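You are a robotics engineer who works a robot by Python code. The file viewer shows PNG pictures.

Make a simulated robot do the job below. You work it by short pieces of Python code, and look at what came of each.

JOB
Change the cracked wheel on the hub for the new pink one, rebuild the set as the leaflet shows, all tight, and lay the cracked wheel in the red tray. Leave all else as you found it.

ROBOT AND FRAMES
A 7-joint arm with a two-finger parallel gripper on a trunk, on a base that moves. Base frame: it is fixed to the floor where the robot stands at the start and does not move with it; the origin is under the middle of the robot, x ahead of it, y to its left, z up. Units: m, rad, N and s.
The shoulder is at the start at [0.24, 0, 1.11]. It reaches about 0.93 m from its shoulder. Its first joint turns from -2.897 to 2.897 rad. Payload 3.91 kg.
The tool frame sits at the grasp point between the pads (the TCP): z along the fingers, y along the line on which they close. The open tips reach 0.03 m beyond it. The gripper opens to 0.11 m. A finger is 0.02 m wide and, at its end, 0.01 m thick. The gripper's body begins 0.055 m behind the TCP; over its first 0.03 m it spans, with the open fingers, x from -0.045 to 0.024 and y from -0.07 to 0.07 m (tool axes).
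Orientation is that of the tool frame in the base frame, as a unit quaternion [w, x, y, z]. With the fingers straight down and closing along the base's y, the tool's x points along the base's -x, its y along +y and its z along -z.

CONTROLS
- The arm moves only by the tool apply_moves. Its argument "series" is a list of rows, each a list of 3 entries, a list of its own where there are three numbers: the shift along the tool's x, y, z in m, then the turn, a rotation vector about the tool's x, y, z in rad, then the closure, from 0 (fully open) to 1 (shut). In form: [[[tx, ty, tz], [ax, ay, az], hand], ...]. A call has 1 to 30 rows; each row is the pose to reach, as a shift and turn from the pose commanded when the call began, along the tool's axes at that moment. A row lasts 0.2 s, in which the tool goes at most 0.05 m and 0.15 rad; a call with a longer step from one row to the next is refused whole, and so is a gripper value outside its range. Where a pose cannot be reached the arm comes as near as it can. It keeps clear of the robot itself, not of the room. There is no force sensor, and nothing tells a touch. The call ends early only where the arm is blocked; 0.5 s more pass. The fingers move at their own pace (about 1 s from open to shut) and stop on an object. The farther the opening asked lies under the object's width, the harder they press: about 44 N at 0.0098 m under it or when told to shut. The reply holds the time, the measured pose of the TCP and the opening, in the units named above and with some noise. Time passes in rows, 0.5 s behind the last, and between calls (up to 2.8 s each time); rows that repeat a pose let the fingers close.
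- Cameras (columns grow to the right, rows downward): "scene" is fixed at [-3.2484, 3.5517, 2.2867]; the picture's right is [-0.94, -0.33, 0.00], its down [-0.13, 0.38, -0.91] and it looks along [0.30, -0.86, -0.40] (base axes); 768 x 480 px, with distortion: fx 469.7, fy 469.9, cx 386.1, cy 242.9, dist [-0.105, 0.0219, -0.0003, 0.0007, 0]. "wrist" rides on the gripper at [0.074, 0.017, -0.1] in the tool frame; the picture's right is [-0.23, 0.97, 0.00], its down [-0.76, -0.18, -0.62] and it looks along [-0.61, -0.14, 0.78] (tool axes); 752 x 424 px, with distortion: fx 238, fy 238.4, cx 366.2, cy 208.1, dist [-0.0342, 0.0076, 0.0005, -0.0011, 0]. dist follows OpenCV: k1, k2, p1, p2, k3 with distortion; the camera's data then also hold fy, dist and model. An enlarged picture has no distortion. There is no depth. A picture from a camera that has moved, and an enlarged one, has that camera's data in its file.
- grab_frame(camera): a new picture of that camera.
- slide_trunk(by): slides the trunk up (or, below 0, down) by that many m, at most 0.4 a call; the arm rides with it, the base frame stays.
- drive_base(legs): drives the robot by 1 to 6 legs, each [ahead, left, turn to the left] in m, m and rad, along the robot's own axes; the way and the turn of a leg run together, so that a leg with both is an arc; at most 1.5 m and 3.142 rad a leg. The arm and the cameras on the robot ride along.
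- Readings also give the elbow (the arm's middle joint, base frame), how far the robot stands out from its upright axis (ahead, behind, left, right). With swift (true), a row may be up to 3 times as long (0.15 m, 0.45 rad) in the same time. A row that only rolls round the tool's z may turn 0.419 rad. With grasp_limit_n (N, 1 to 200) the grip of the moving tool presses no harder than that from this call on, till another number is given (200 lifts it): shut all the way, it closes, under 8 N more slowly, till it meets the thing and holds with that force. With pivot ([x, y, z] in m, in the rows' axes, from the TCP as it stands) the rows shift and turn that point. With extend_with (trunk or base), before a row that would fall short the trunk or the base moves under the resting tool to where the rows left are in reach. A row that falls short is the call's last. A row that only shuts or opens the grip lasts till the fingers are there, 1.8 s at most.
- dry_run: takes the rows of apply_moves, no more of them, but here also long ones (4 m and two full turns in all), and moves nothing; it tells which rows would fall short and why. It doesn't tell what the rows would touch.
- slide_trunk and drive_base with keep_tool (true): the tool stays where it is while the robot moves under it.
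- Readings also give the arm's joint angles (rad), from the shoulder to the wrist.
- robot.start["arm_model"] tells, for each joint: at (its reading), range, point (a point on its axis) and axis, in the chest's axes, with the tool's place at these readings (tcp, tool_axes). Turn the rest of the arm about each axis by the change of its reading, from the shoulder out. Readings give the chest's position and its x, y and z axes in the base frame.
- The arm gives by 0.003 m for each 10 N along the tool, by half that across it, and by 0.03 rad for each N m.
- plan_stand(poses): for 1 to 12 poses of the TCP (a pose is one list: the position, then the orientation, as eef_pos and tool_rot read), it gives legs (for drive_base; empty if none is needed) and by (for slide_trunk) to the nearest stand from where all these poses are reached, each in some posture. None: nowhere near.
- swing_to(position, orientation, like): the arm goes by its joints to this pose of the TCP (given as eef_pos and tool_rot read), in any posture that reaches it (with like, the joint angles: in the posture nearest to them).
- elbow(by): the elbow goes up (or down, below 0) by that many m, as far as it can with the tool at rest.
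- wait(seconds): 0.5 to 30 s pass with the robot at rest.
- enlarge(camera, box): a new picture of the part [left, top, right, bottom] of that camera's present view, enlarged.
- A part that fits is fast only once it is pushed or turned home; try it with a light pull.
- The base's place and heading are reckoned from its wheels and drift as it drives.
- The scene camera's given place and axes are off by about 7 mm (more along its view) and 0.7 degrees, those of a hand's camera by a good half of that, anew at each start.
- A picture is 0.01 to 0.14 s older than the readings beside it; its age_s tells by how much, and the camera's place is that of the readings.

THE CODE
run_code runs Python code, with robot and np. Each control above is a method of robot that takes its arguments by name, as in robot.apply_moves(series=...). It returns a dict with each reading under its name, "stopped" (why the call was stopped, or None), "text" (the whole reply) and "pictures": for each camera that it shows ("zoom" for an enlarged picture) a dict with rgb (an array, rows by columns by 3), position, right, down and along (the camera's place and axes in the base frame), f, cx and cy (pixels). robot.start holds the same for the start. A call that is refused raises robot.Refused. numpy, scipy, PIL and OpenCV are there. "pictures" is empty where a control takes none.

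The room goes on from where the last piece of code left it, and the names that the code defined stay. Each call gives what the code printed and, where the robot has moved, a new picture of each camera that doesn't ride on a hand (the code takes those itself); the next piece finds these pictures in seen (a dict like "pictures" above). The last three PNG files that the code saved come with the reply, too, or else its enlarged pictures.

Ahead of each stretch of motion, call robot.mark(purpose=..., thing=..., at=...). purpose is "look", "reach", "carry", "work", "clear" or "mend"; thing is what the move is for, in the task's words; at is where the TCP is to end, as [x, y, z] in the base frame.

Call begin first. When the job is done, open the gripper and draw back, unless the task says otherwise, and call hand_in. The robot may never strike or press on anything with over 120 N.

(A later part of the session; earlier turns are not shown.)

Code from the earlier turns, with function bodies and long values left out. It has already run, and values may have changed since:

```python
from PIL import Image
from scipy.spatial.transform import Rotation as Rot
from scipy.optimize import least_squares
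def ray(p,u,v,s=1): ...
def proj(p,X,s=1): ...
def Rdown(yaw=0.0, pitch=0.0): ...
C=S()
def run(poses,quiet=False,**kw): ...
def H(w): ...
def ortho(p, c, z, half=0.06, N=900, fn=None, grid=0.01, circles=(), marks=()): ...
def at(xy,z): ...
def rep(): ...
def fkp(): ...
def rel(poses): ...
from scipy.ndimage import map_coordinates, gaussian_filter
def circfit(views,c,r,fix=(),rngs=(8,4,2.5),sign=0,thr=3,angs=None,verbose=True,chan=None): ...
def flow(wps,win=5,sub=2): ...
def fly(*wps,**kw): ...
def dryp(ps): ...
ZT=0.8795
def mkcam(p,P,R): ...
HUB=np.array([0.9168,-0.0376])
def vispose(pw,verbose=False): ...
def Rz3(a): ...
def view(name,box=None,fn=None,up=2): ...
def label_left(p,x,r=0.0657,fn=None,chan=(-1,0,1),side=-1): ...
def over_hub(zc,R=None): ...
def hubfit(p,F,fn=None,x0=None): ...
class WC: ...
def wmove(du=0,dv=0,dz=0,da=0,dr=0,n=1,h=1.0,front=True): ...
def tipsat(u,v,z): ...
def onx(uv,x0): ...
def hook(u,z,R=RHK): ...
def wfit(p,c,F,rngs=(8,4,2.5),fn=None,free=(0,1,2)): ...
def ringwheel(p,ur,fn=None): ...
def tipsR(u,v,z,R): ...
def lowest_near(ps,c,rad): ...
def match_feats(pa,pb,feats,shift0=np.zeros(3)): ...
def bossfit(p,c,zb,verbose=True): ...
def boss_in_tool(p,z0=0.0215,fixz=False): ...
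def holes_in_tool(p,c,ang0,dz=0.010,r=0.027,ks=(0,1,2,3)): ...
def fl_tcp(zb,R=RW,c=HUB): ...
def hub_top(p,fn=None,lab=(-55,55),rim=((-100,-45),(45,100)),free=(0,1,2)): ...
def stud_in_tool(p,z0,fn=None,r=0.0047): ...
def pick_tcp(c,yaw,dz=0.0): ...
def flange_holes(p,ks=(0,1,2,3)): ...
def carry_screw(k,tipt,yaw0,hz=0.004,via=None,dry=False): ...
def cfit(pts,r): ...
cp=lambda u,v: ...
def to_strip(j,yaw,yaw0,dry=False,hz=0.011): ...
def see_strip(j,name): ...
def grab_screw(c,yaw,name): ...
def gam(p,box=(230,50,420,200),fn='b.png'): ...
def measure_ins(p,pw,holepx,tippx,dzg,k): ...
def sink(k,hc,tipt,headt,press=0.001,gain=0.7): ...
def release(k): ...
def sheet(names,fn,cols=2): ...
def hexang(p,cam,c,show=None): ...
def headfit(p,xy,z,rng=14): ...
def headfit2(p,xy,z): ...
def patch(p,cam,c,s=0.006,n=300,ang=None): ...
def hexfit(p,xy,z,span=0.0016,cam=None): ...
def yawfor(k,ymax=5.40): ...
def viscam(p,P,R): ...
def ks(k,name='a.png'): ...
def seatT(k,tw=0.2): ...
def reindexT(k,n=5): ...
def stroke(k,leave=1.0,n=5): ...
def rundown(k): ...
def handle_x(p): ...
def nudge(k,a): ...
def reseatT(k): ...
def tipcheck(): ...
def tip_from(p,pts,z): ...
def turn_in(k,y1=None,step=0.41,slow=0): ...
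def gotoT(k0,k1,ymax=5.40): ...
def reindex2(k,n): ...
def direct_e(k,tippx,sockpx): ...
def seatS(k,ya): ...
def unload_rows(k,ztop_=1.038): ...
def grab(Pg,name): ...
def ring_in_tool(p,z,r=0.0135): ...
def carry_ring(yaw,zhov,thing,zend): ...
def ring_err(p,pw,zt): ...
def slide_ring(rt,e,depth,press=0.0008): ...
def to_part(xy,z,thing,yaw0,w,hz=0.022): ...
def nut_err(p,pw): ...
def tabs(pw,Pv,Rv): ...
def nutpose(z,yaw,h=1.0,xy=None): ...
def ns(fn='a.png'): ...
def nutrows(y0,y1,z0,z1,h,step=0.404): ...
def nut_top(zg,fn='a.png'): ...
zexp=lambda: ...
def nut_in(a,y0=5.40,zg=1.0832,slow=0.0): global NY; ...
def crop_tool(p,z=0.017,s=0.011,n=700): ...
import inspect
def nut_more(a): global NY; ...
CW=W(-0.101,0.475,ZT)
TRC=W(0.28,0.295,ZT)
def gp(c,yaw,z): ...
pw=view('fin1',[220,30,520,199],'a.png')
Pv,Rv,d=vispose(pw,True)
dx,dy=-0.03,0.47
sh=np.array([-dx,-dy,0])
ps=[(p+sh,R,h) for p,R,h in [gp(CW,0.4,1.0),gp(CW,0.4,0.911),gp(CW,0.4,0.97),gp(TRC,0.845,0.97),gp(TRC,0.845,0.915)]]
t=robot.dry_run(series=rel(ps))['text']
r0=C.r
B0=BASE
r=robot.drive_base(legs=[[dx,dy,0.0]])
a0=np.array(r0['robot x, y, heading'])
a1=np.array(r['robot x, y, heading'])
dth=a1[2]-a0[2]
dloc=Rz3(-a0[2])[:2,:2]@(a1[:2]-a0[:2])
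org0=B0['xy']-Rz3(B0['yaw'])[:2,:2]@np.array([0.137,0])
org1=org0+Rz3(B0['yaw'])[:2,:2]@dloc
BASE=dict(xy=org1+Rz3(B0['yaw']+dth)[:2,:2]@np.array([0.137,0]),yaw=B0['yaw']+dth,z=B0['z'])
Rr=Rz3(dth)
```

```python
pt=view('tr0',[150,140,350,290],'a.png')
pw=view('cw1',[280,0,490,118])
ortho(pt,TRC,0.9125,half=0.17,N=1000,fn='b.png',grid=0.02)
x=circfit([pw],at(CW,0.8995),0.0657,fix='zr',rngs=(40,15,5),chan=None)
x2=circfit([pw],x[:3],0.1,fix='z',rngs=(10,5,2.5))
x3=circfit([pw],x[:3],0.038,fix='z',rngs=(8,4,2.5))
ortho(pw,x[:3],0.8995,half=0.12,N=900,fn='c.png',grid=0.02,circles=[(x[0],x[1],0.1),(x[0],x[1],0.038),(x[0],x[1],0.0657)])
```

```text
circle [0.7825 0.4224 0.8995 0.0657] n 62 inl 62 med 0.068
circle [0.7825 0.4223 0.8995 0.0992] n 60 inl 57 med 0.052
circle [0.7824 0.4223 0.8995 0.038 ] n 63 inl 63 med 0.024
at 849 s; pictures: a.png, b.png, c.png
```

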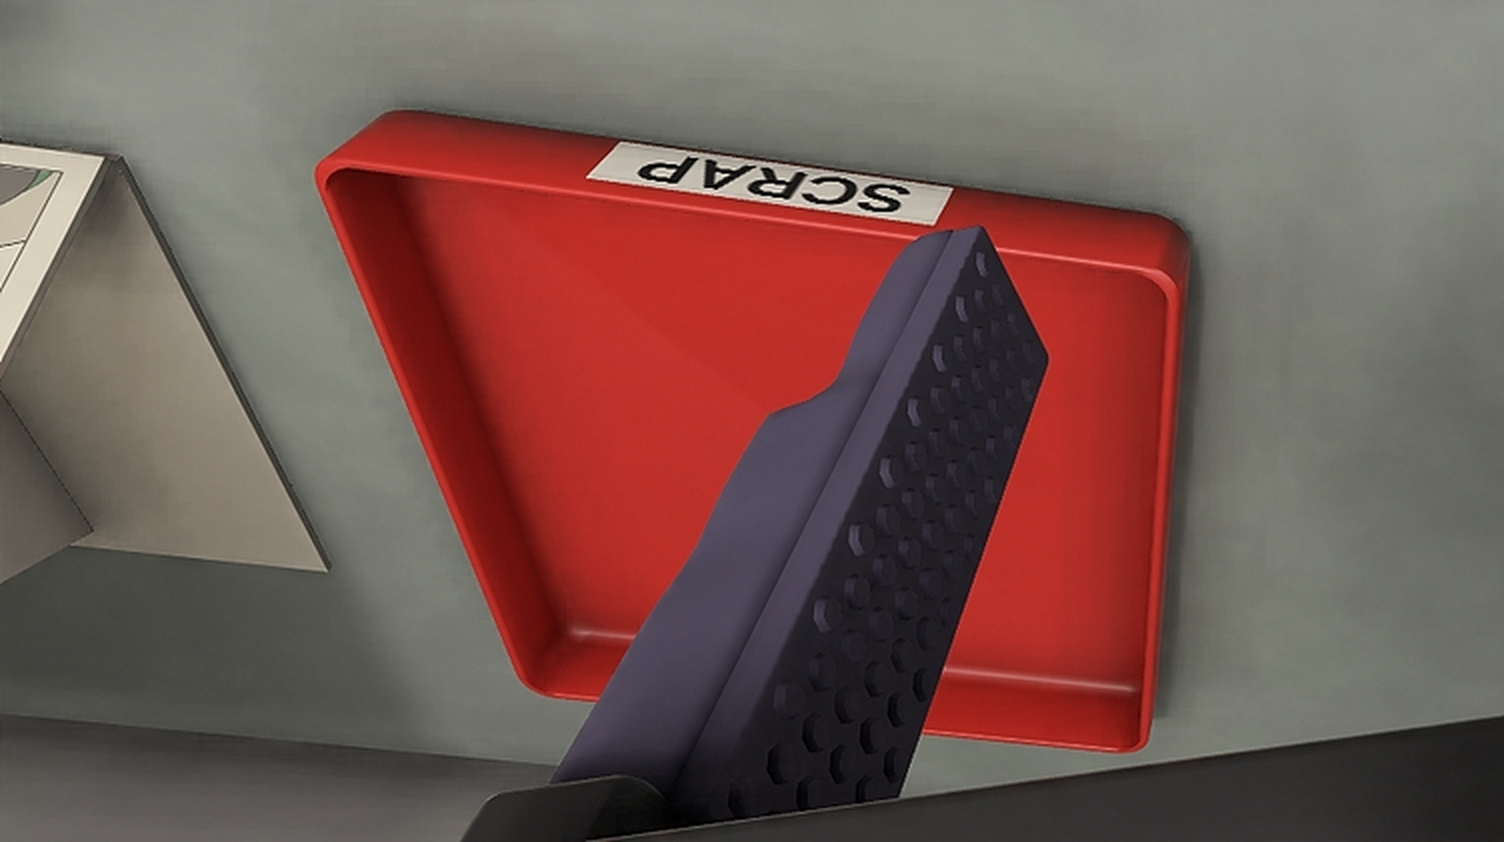

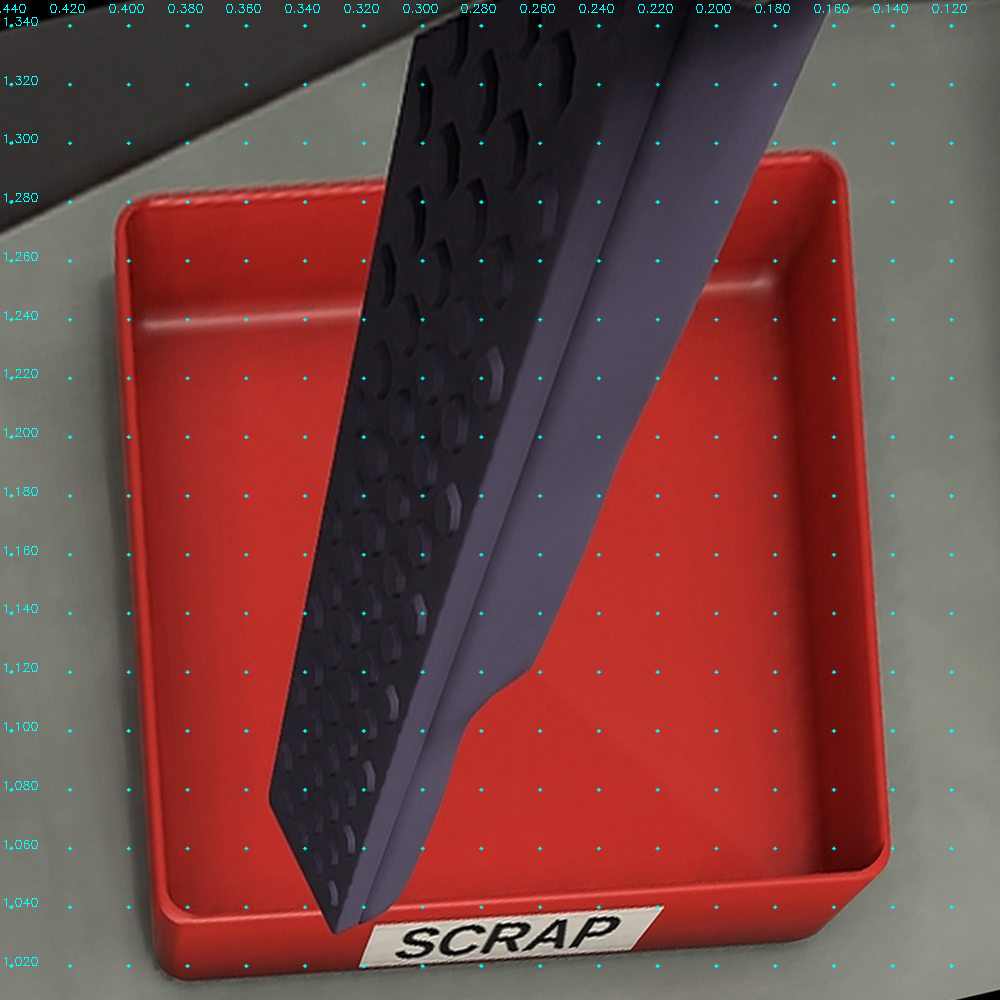

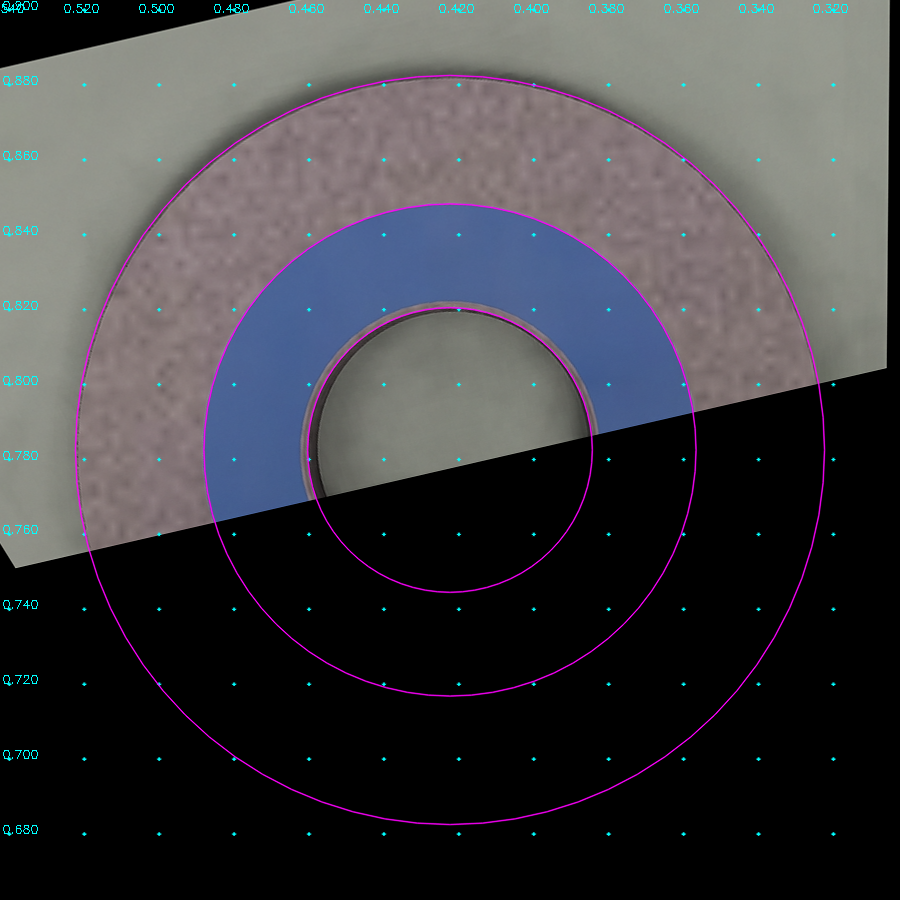

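```python
CW=np.array([0.7825,0.4223,ZT]);TRC=np.array([1.167,0.2722,0.883]);GY=0.42
G,RG,_=gp(CW,GY,0.9117)
ps=flow([(at(G+np.array([0.004,0,0]),0.985),RG,H(0.09),0.048),(at(G,0.945),RG,H(0.09),0.03),(G,RG,H(0.09),0.014)])
dryp(ps);print(len(ps),[p[0].round(3) for p in ps[-8:]])
robot.mark(purpose="reach",thing="cracked wheel",at=G.tolist())
run(ps);rep()
p=view('cw2',None,'a.png')
x=circfit([p],at(CW,0.8995),0.0657,fix='r',rngs=(6,3,2))
```

```text
every row is in reach
11 [array([0.811, 0.458, 1.058]), array([0.785, 0.472, 1.022]), array([0.766, 0.481, 0.988]), array([0.756, 0.485, 0.96 ]), array([0.755, 0.485, 0.94 ]), array([0.754, 0.485, 0.925]), array([0.754, 0.485, 0.916]), array([0.754, 0.485, 0.912])]
t 852.3 cmd [0.7544 0.4853 0.9117] dp mm [ 5.  -4.3 -1.6] dr [ 0.003 -0.003 -0.011] w 0.09 q [-1.89, 1.552, 1.696, 2.386, 1.677, 1.497, 2.231] cz 1.1552
FK [0.7527 0.4844 0.9095] err mm [-1.62 -0.94 -2.21] rot mrad [ 0.9 -2.5  2.4] w 0.09 q [-1.89   1.552  1.696  2.386  1.677  1.497  2.231] [0.407, 0.2696, 1.1552]
circle [0.7825 0.423  0.8979 0.0657] n 102 inl 95 med 0.108
at 852 s; pictures: scene, a.png
```

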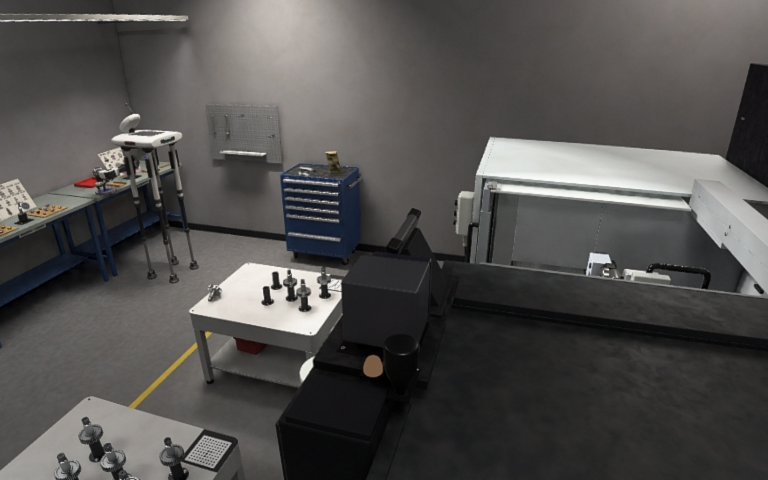

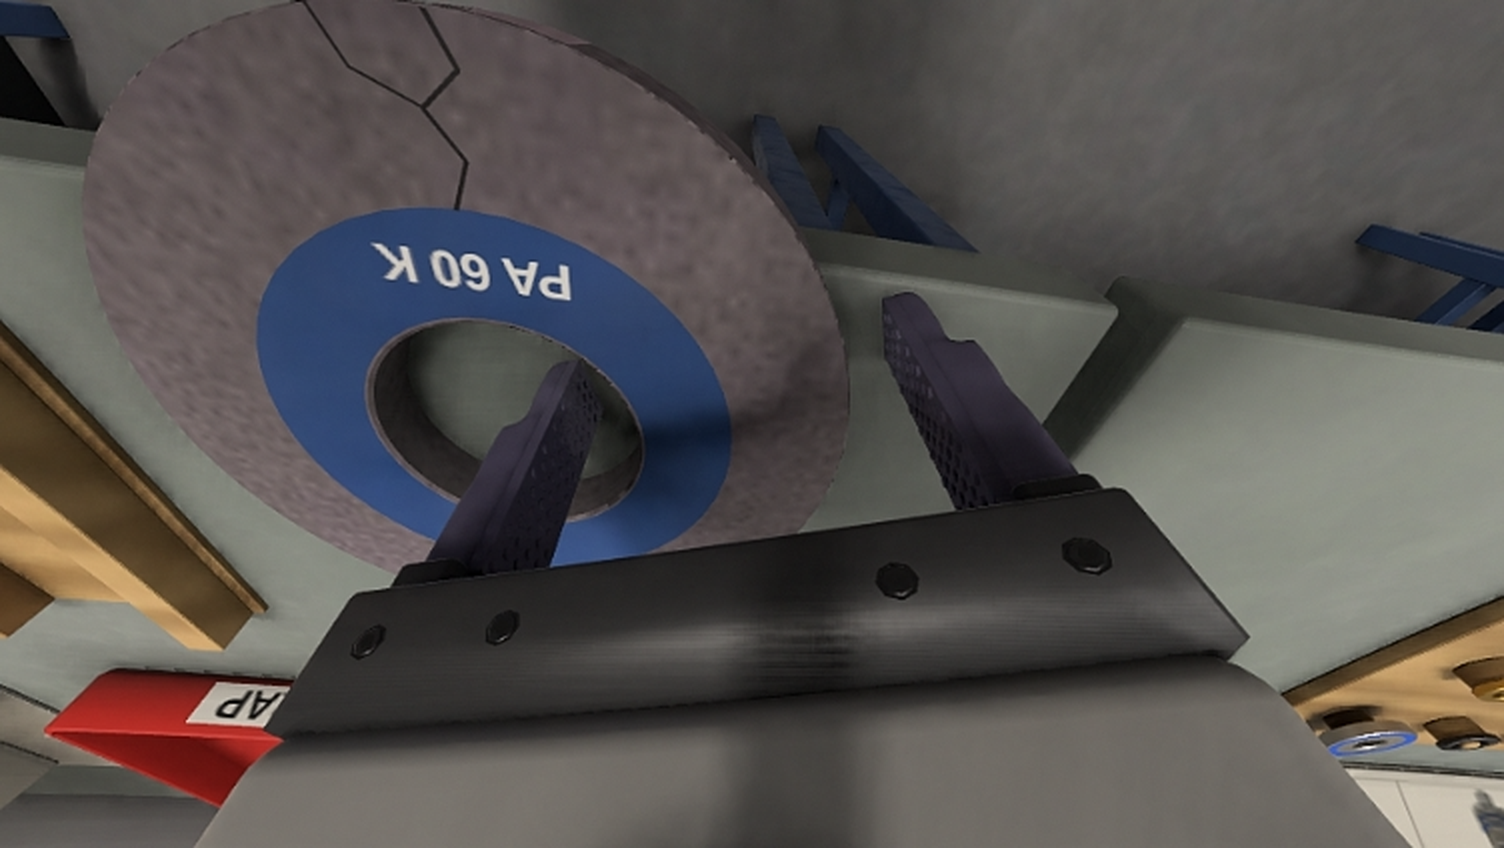

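```python
run([(C.p.copy(),C.R.copy(),1.0)]);
p=view('cw3',None)
def wheel_in_tool(p,guess=None):
    # 3D fit of the label and bore circles in the tool frame
    cam=mkcam(p,np.zeros(3),np.eye(3));g=np.array([0,-0.069,0.0118,0,0]) if guess is None else guess
    im=p['rgb'].astype(float);bl=im[...,2]-im[...,0]
    def pts(g,r,a):
        R=Rot.from_rotvec([g[3],g[4],0]).as_matrix();return g[:3]+np.c_[r*np.cos(a),r*np.sin(a),0*a]@R.T
    for rng in (0.008,0.003,0.0015):
        E=[]
        for r,sg in ((0.0657,-1),(0.0398,1)):
            a=np.linspace(0,2*np.pi,120,endpoint=False);t=np.linspace(-rng,rng,41)
            UV=np.stack([proj(cam,pts(g,r+ti,a)) for ti in t],1)
            v=map_coordinates(bl,[UV[...,1],UV[...,0]],order=1);d=sg*(v[:,4:]-v[:,:-4]);k=d.argmax(1)
            for i in range(len(a)):
                if d[i,k[i]]>8 and v[i].max()>45 and v[i].min()<12 and 0<k[i]<36: E.append((r,UV[i,k[i]+2]))
        rays=[ray(cam,*uv) if len(inspect.signature(ray).parameters)>2 else ray(cam,uv) for r,uv in E]
        O=np.array([x[0] for x in rays]);D=np.array([x[1] for x in rays]);rr=np.array([e[0] for e in E])
        def res(g):
            n=Rot.from_rotvec([g[3],g[4],0]).as_matrix()[:,2];X=O+D*(((g[:3]-O)@n)/(D@n))[:,None];return (np.linalg.norm(X-g[:3],axis=1)-rr)*1000
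        s=least_squares(res,g,loss='cauchy',f_scale=0.3,x_scale=[1e-3]*3+[1e-2]*2);g=s.x
    print('wheel top centre in tool',g[:3].round(4),'tilt',g[3:].round(4),'n',len(E),'med',np.median(np.abs(s.fun)).round(2));return g
try: g0=wheel_in_tool(p)
except Exception as e: print('fit',e)
assert 0.056<C.r['gripper_width']<0.066
robot.mark(purpose="carry",thing="cracked wheel",at=[1.115,0.318,0.915])
fly((C.p+np.array([0.003,0,0.025]),None,1.0,0.008));rep()
p=view('cw4',None,'a.png')
try: g1=wheel_in_tool(p,g0)
except Exception as e: print('fit',e)
z=robot.enlarge(camera="scene",box=[70,150,150,200])['pictures']['zoom'];Image.fromarray(z['rgb']).save('b.png')
```

```text
t 853.7 cmd [0.7544 0.4853 0.9117] dp mm [ 4.9 -4.1 -1.6] dr [ 0.003 -0.003 -0.011] w 0.0625 q [-1.89, 1.552, 1.696, 2.386, 1.677, 1.497, 2.231] cz 1.1552
wheel top centre in tool [-0.0017 -0.0683  0.0117] tilt [0.0048 0.01  ] n 123 med 0.1
rows 6
t 855.5 cmd [0.7574 0.4853 0.9367] dp mm [ 5.4 -5.5 -0.7] dr [ 0.009  0.006 -0.013] w 0.0625 q [-1.874, 1.588, 1.627, 2.384, 1.604, 1.527, 2.225] cz 1.1551
FK [0.7565 0.4839 0.9349] err mm [-0.86 -1.43 -1.78] rot mrad [ 7.1  4.5 -1. ] w 0.0625 q [-1.874  1.588  1.627  2.384  1.604  1.527  2.225] [0.4075, 0.2698, 1.1551]
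wheel top centre in tool [-0.0015 -0.0682  0.0118] tilt [-0.      0.0069] n 115 med 0.07
at 856 s; pictures: scene, a.png, b.png
```

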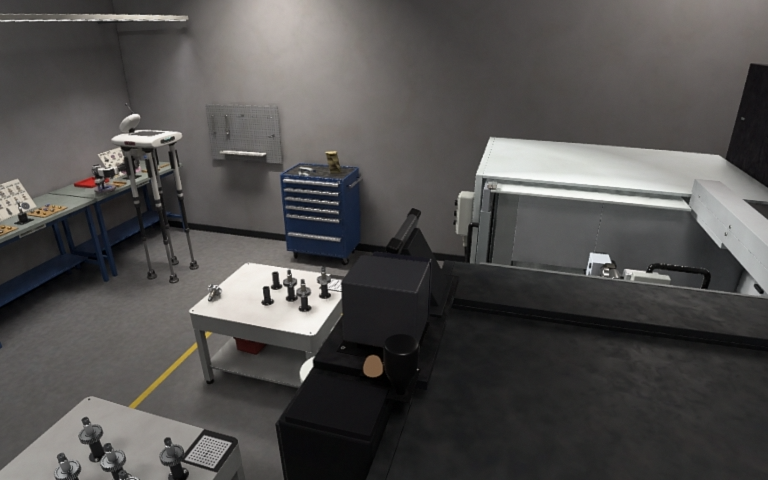

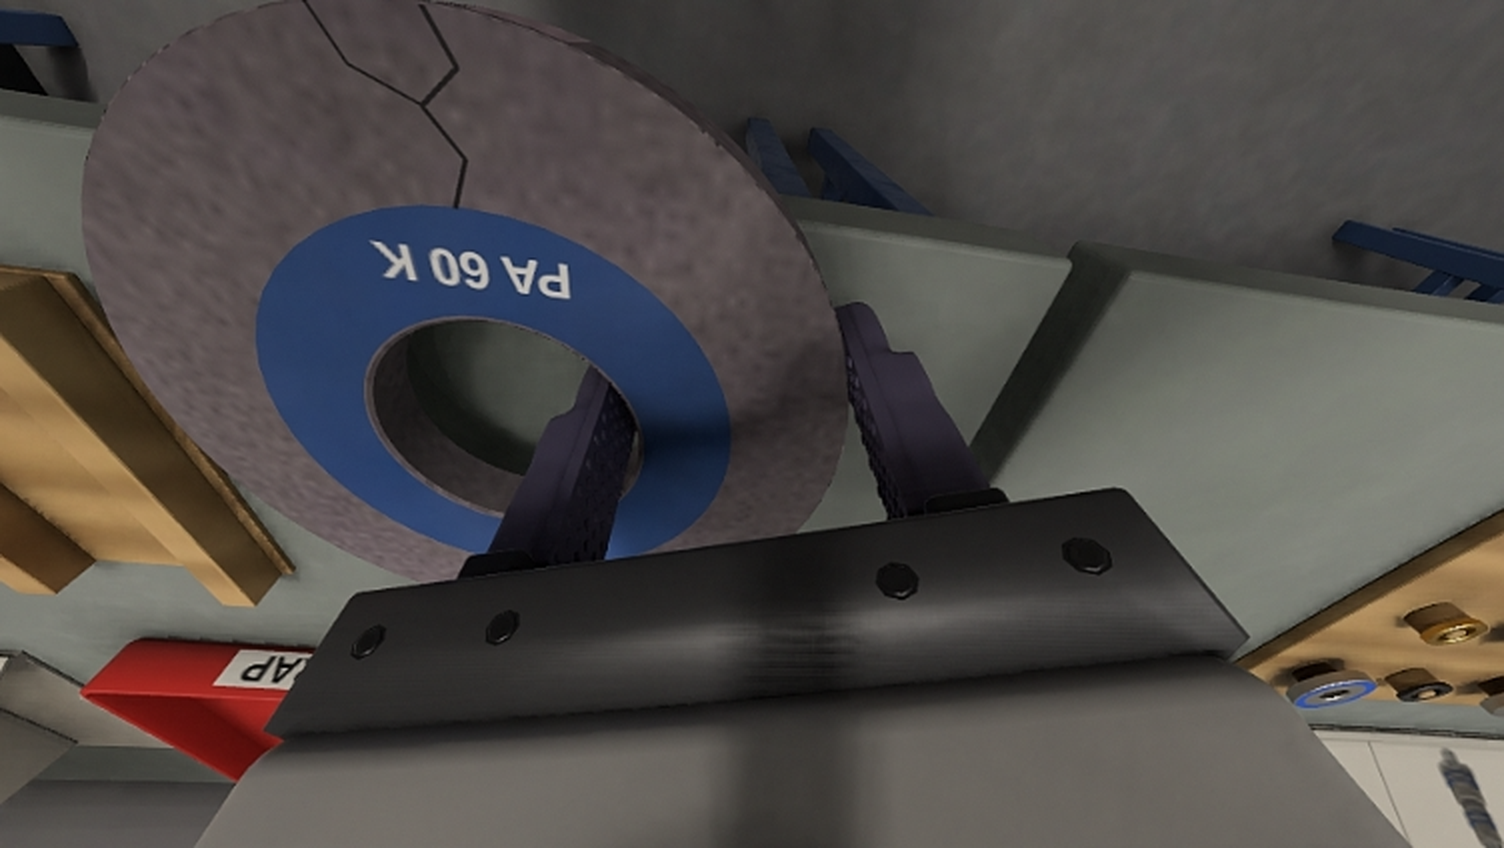

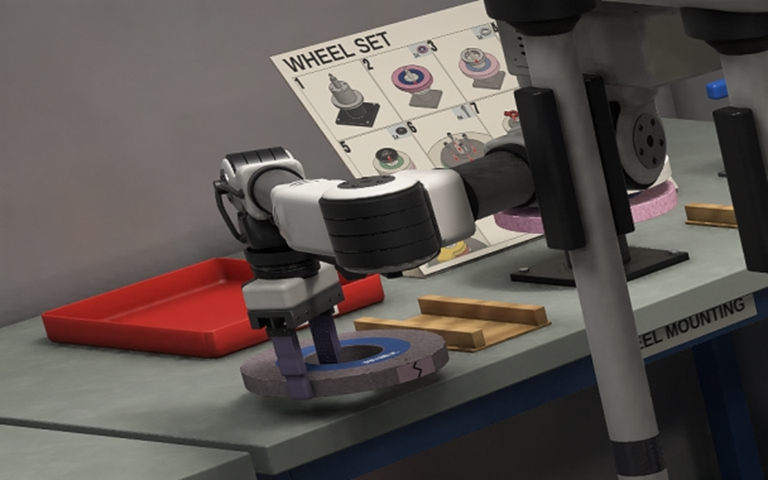

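```python
RP=Rdown(0.845);off=np.array([-0.0015,-0.0682,0]);PP=at(TRC,0.915)-RP@off;print(PP)
ps=flow([(C.p+np.array([0.025,-0.008,0.036]),None,1.0,0.025),(at(PP,0.976),RP,1.0,0.038),(at(PP,0.956),RP,1.0,0.012)])
dryp(ps);print(len(ps))
robot.mark(purpose="carry",thing="cracked wheel",at=PP.tolist())
run(ps);rep()
p=view('cw5',None,'a.png');g2=wheel_in_tool(p,g1)
P,R=fkp();wc=P+R@g2[:3];print('wheel top centre',wc)
ortho(p,TRC,0.912,half=0.16,N=1000,fn='b.png',grid=0.02,circles=[(wc[0],wc[1],0.1)])
z=robot.enlarge(camera="scene",box=[60,145,140,195])['pictures']['zoom'];Image.fromarray(z['rgb']).save('c.png')
```

```text
[1.115  0.3163 0.915 ]
every row is in reach
16
t 859.7 cmd [1.115  0.3163 0.956 ] dp mm [ 3.7 -9.5 -1.1] dr [-0.002  0.005 -0.011] w 0.0625 q [-0.717, 1.602, 1.602, 1.316, 1.529, 1.553, 1.714] cz 1.1575
FK [1.1132 0.314  0.956 ] err mm [-1.83 -2.36 -0.03] rot mrad [-0.6  5.9 -2.5] w 0.0625 q [-0.717  1.602  1.602  1.316  1.529  1.553  1.714] [0.4082, 0.2685, 1.1575]
wheel top centre in tool [-0.0012 -0.0681  0.0117] tilt [-0.0067  0.0089] n 143 med 0.11
wheel top centre [1.1648 0.2696 0.9439]
at 860 s; pictures: scene, a.png, b.png, c.png
```

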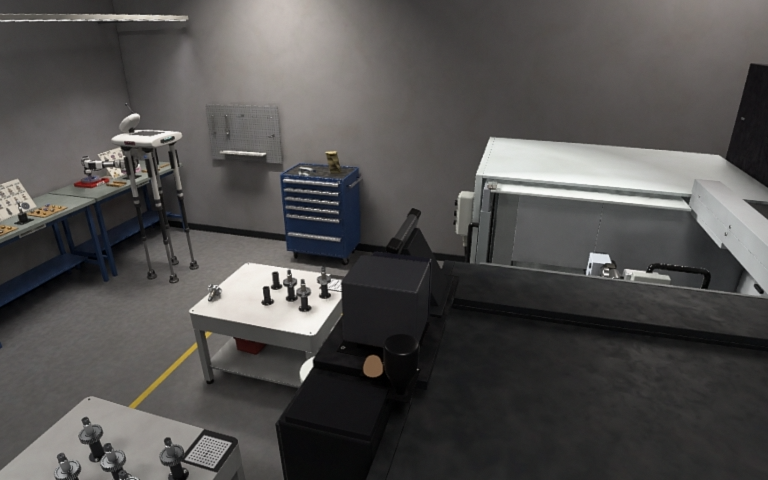

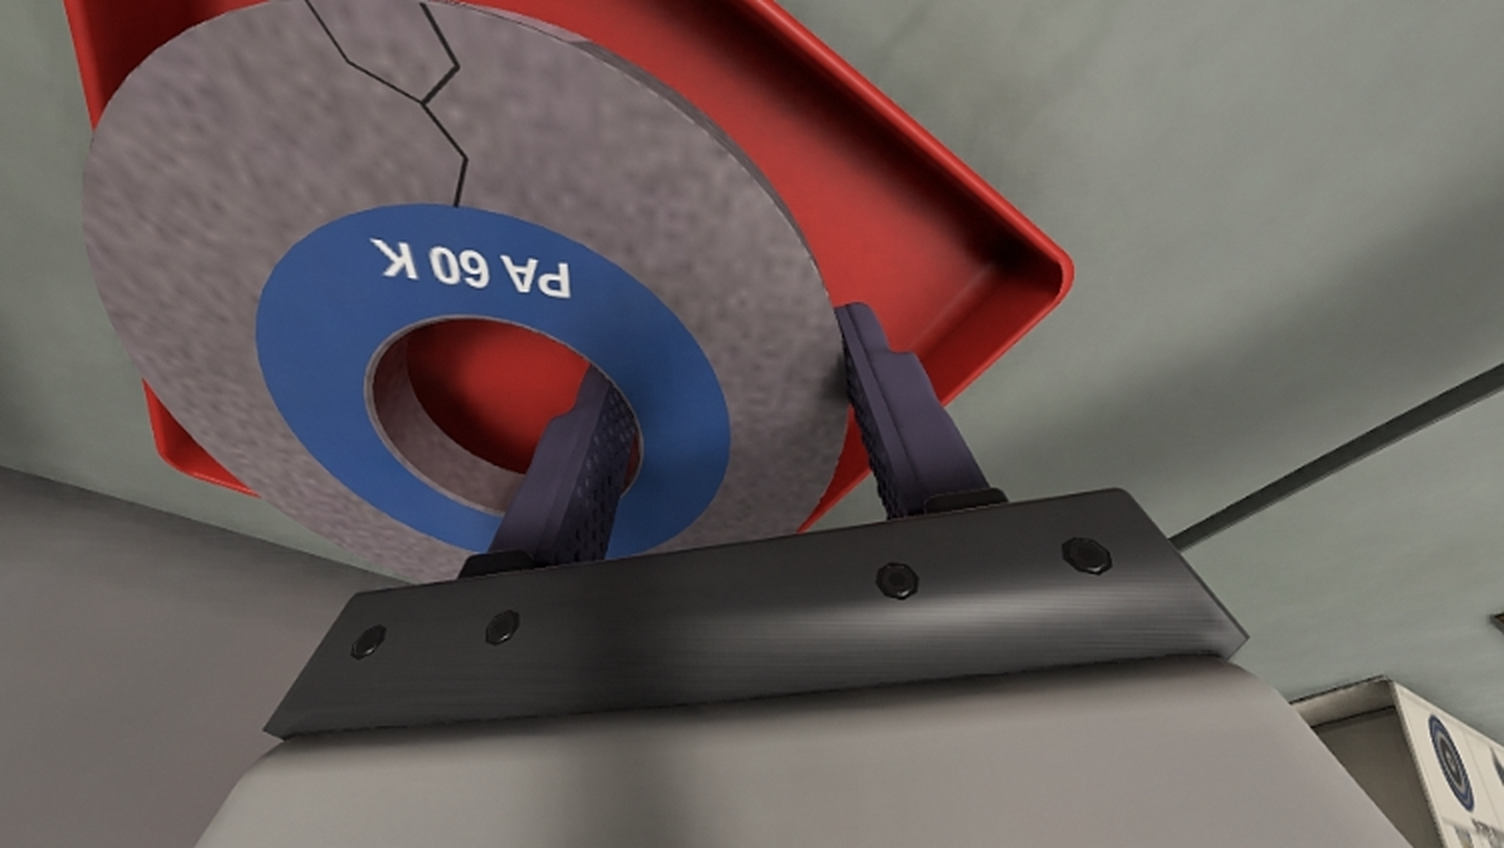

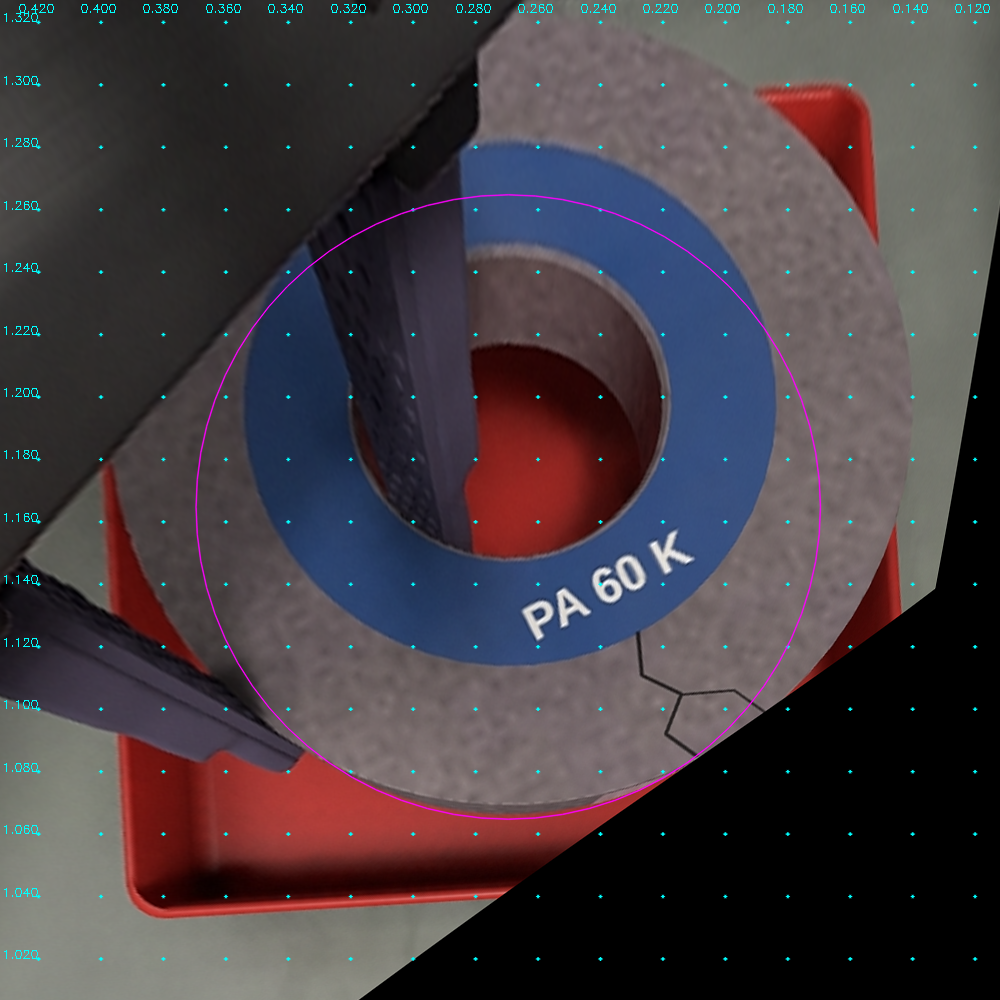

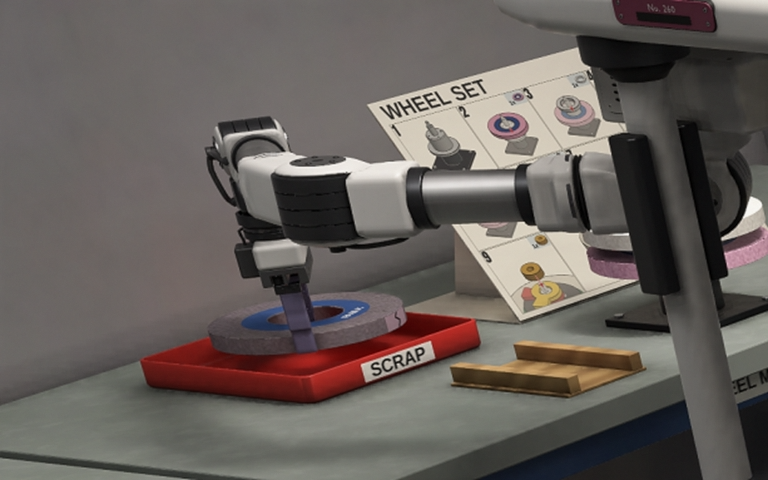

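```python
PP2=PP+np.array([0.0015,0.0015,0])
fly((at(PP2,0.924),RP,1.0,0.014),(at(PP2,0.9140),RP,1.0,0.004));rep()
p=view('cw6',None,'a.png');g3=wheel_in_tool(p,g2)
P,R=fkp();wc=P+R@g3[:3];print('wheel top centre',wc,'normal',R@Rot.from_rotvec([g3[3],g3[4],0]).as_matrix()[:,2])
ortho(p,TRC,0.912,half=0.16,N=1000,fn='b.png',grid=0.02,circles=[(wc[0],wc[1],0.1)])
```

```text
rows 7
t 861.6 cmd [1.1165 0.3178 0.914 ] dp mm [ 3.5 -9.9  0.5] dr [-0.004 -0.006 -0.015] w 0.0625 q [-0.723, 1.55, 1.644, 1.318, 1.574, 1.487, 1.717] cz 1.1576
FK [1.1141 0.3166 0.9151] err mm [-2.42 -1.29  1.14] rot mrad [-3.1 -7.1 -3.4] w 0.0625 q [-0.723  1.55   1.644  1.318  1.574  1.487  1.717] [0.408, 0.2685, 1.1576]
wheel top centre in tool [-0.0012 -0.0681  0.0118] tilt [-0.0064  0.0095] n 162 med 0.1
wheel top centre [1.1658 0.272  0.9039] normal [-0.004 -0.006 -1.   ]
at 862 s; pictures: scene, a.png, b.png
```

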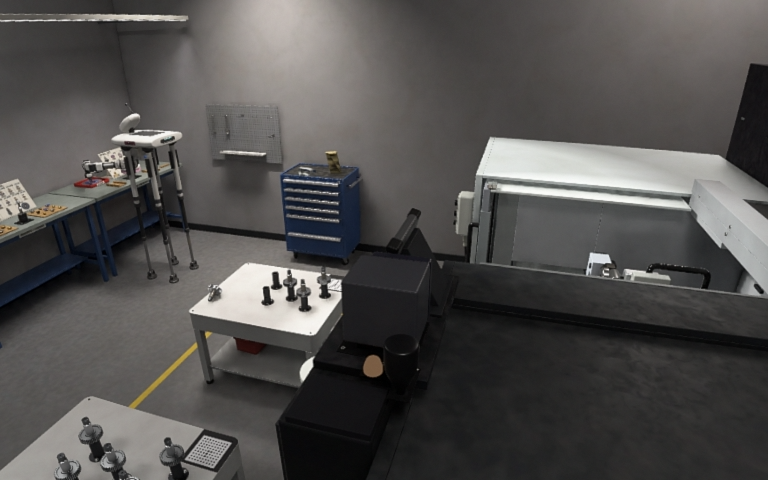

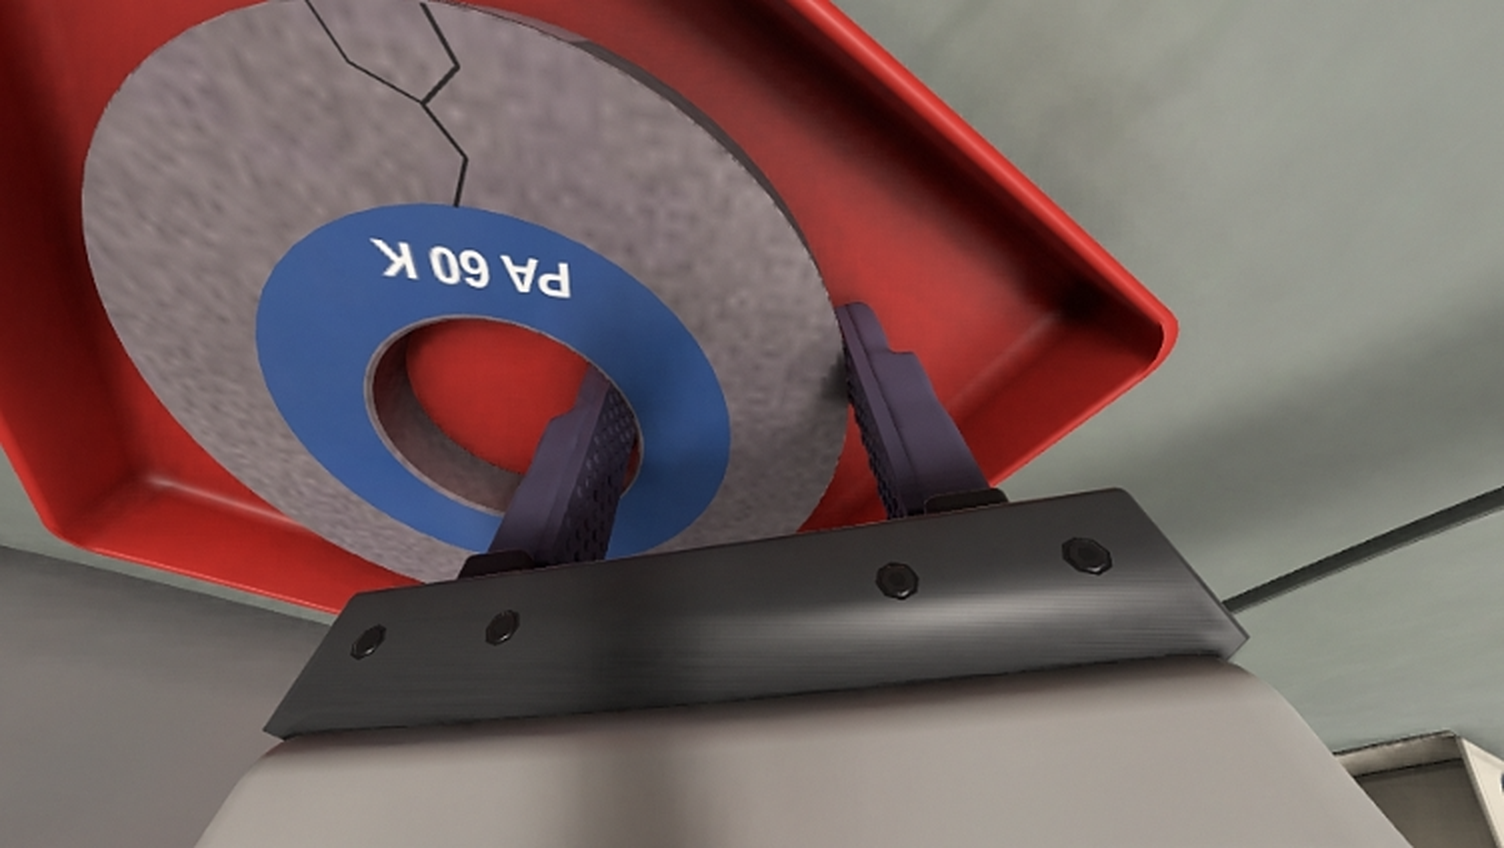

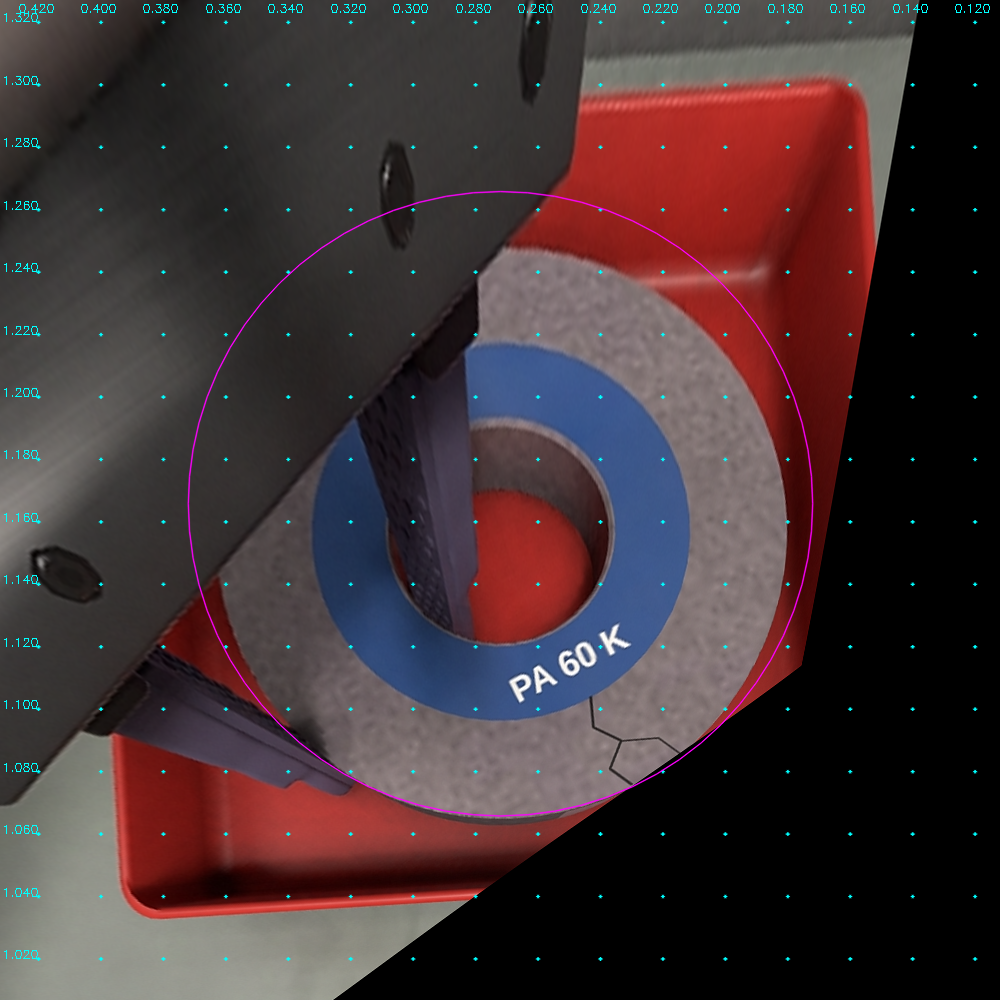

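```python
END=np.array([0.98,0.27,1.13])
robot.mark(purpose="clear",thing="cracked wheel",at=END.tolist())
run([(C.p.copy(),C.R.copy(),H(0.086))])
p=view('cw7',None);g4=wheel_in_tool(p,g3)
assert C.r['gripper_width']>0.08
ps=flow([(at(C.p,0.985),RP,H(0.086),0.022),(END,Rdown(0.45),0.0,0.045)]);dryp(ps)
run(ps);rep()
p=view('end',None,'a.png')
pz=view('endz',[270,110,500,240],'b.png')
z=robot.enlarge(camera="scene",box=[60,135,180,210])['pictures']['zoom'];Image.fromarray(z['rgb']).resize((1536,960),Image.LANCZOS).save('c.png')
```

```text
t 863.0 cmd [1.1165 0.3178 0.914 ] dp mm [  3.2 -10.6   0.9] dr [-0.005  0.002 -0.015] w 0.0862 q [-0.714, 1.548, 1.644, 1.304, 1.567, 1.494, 1.723] cz 1.1563
wheel top centre in tool [-0.0022 -0.068   0.011 ] tilt [-0.006  -0.0006] n 152 med 0.11
every row is in reach
t 865.7 cmd [0.98 0.27 1.13] dp mm [ 2.7 -7.2 -1.7] dr [-0.003 -0.005 -0.009] w 0.1089 q [-0.918, 1.826, 1.314, 1.784, 1.265, 1.754, 1.775] cz 1.1562
FK [0.9792 0.2684 1.1286] err mm [-0.82 -1.62 -1.45] rot mrad [-1.8 -5.3  1.6] w 0.1089 q [-0.918  1.826  1.314  1.784  1.265  1.754  1.775] [0.408, 0.2691, 1.1562]
at 866 s; pictures: scene, a.png, b.png, c.png
```

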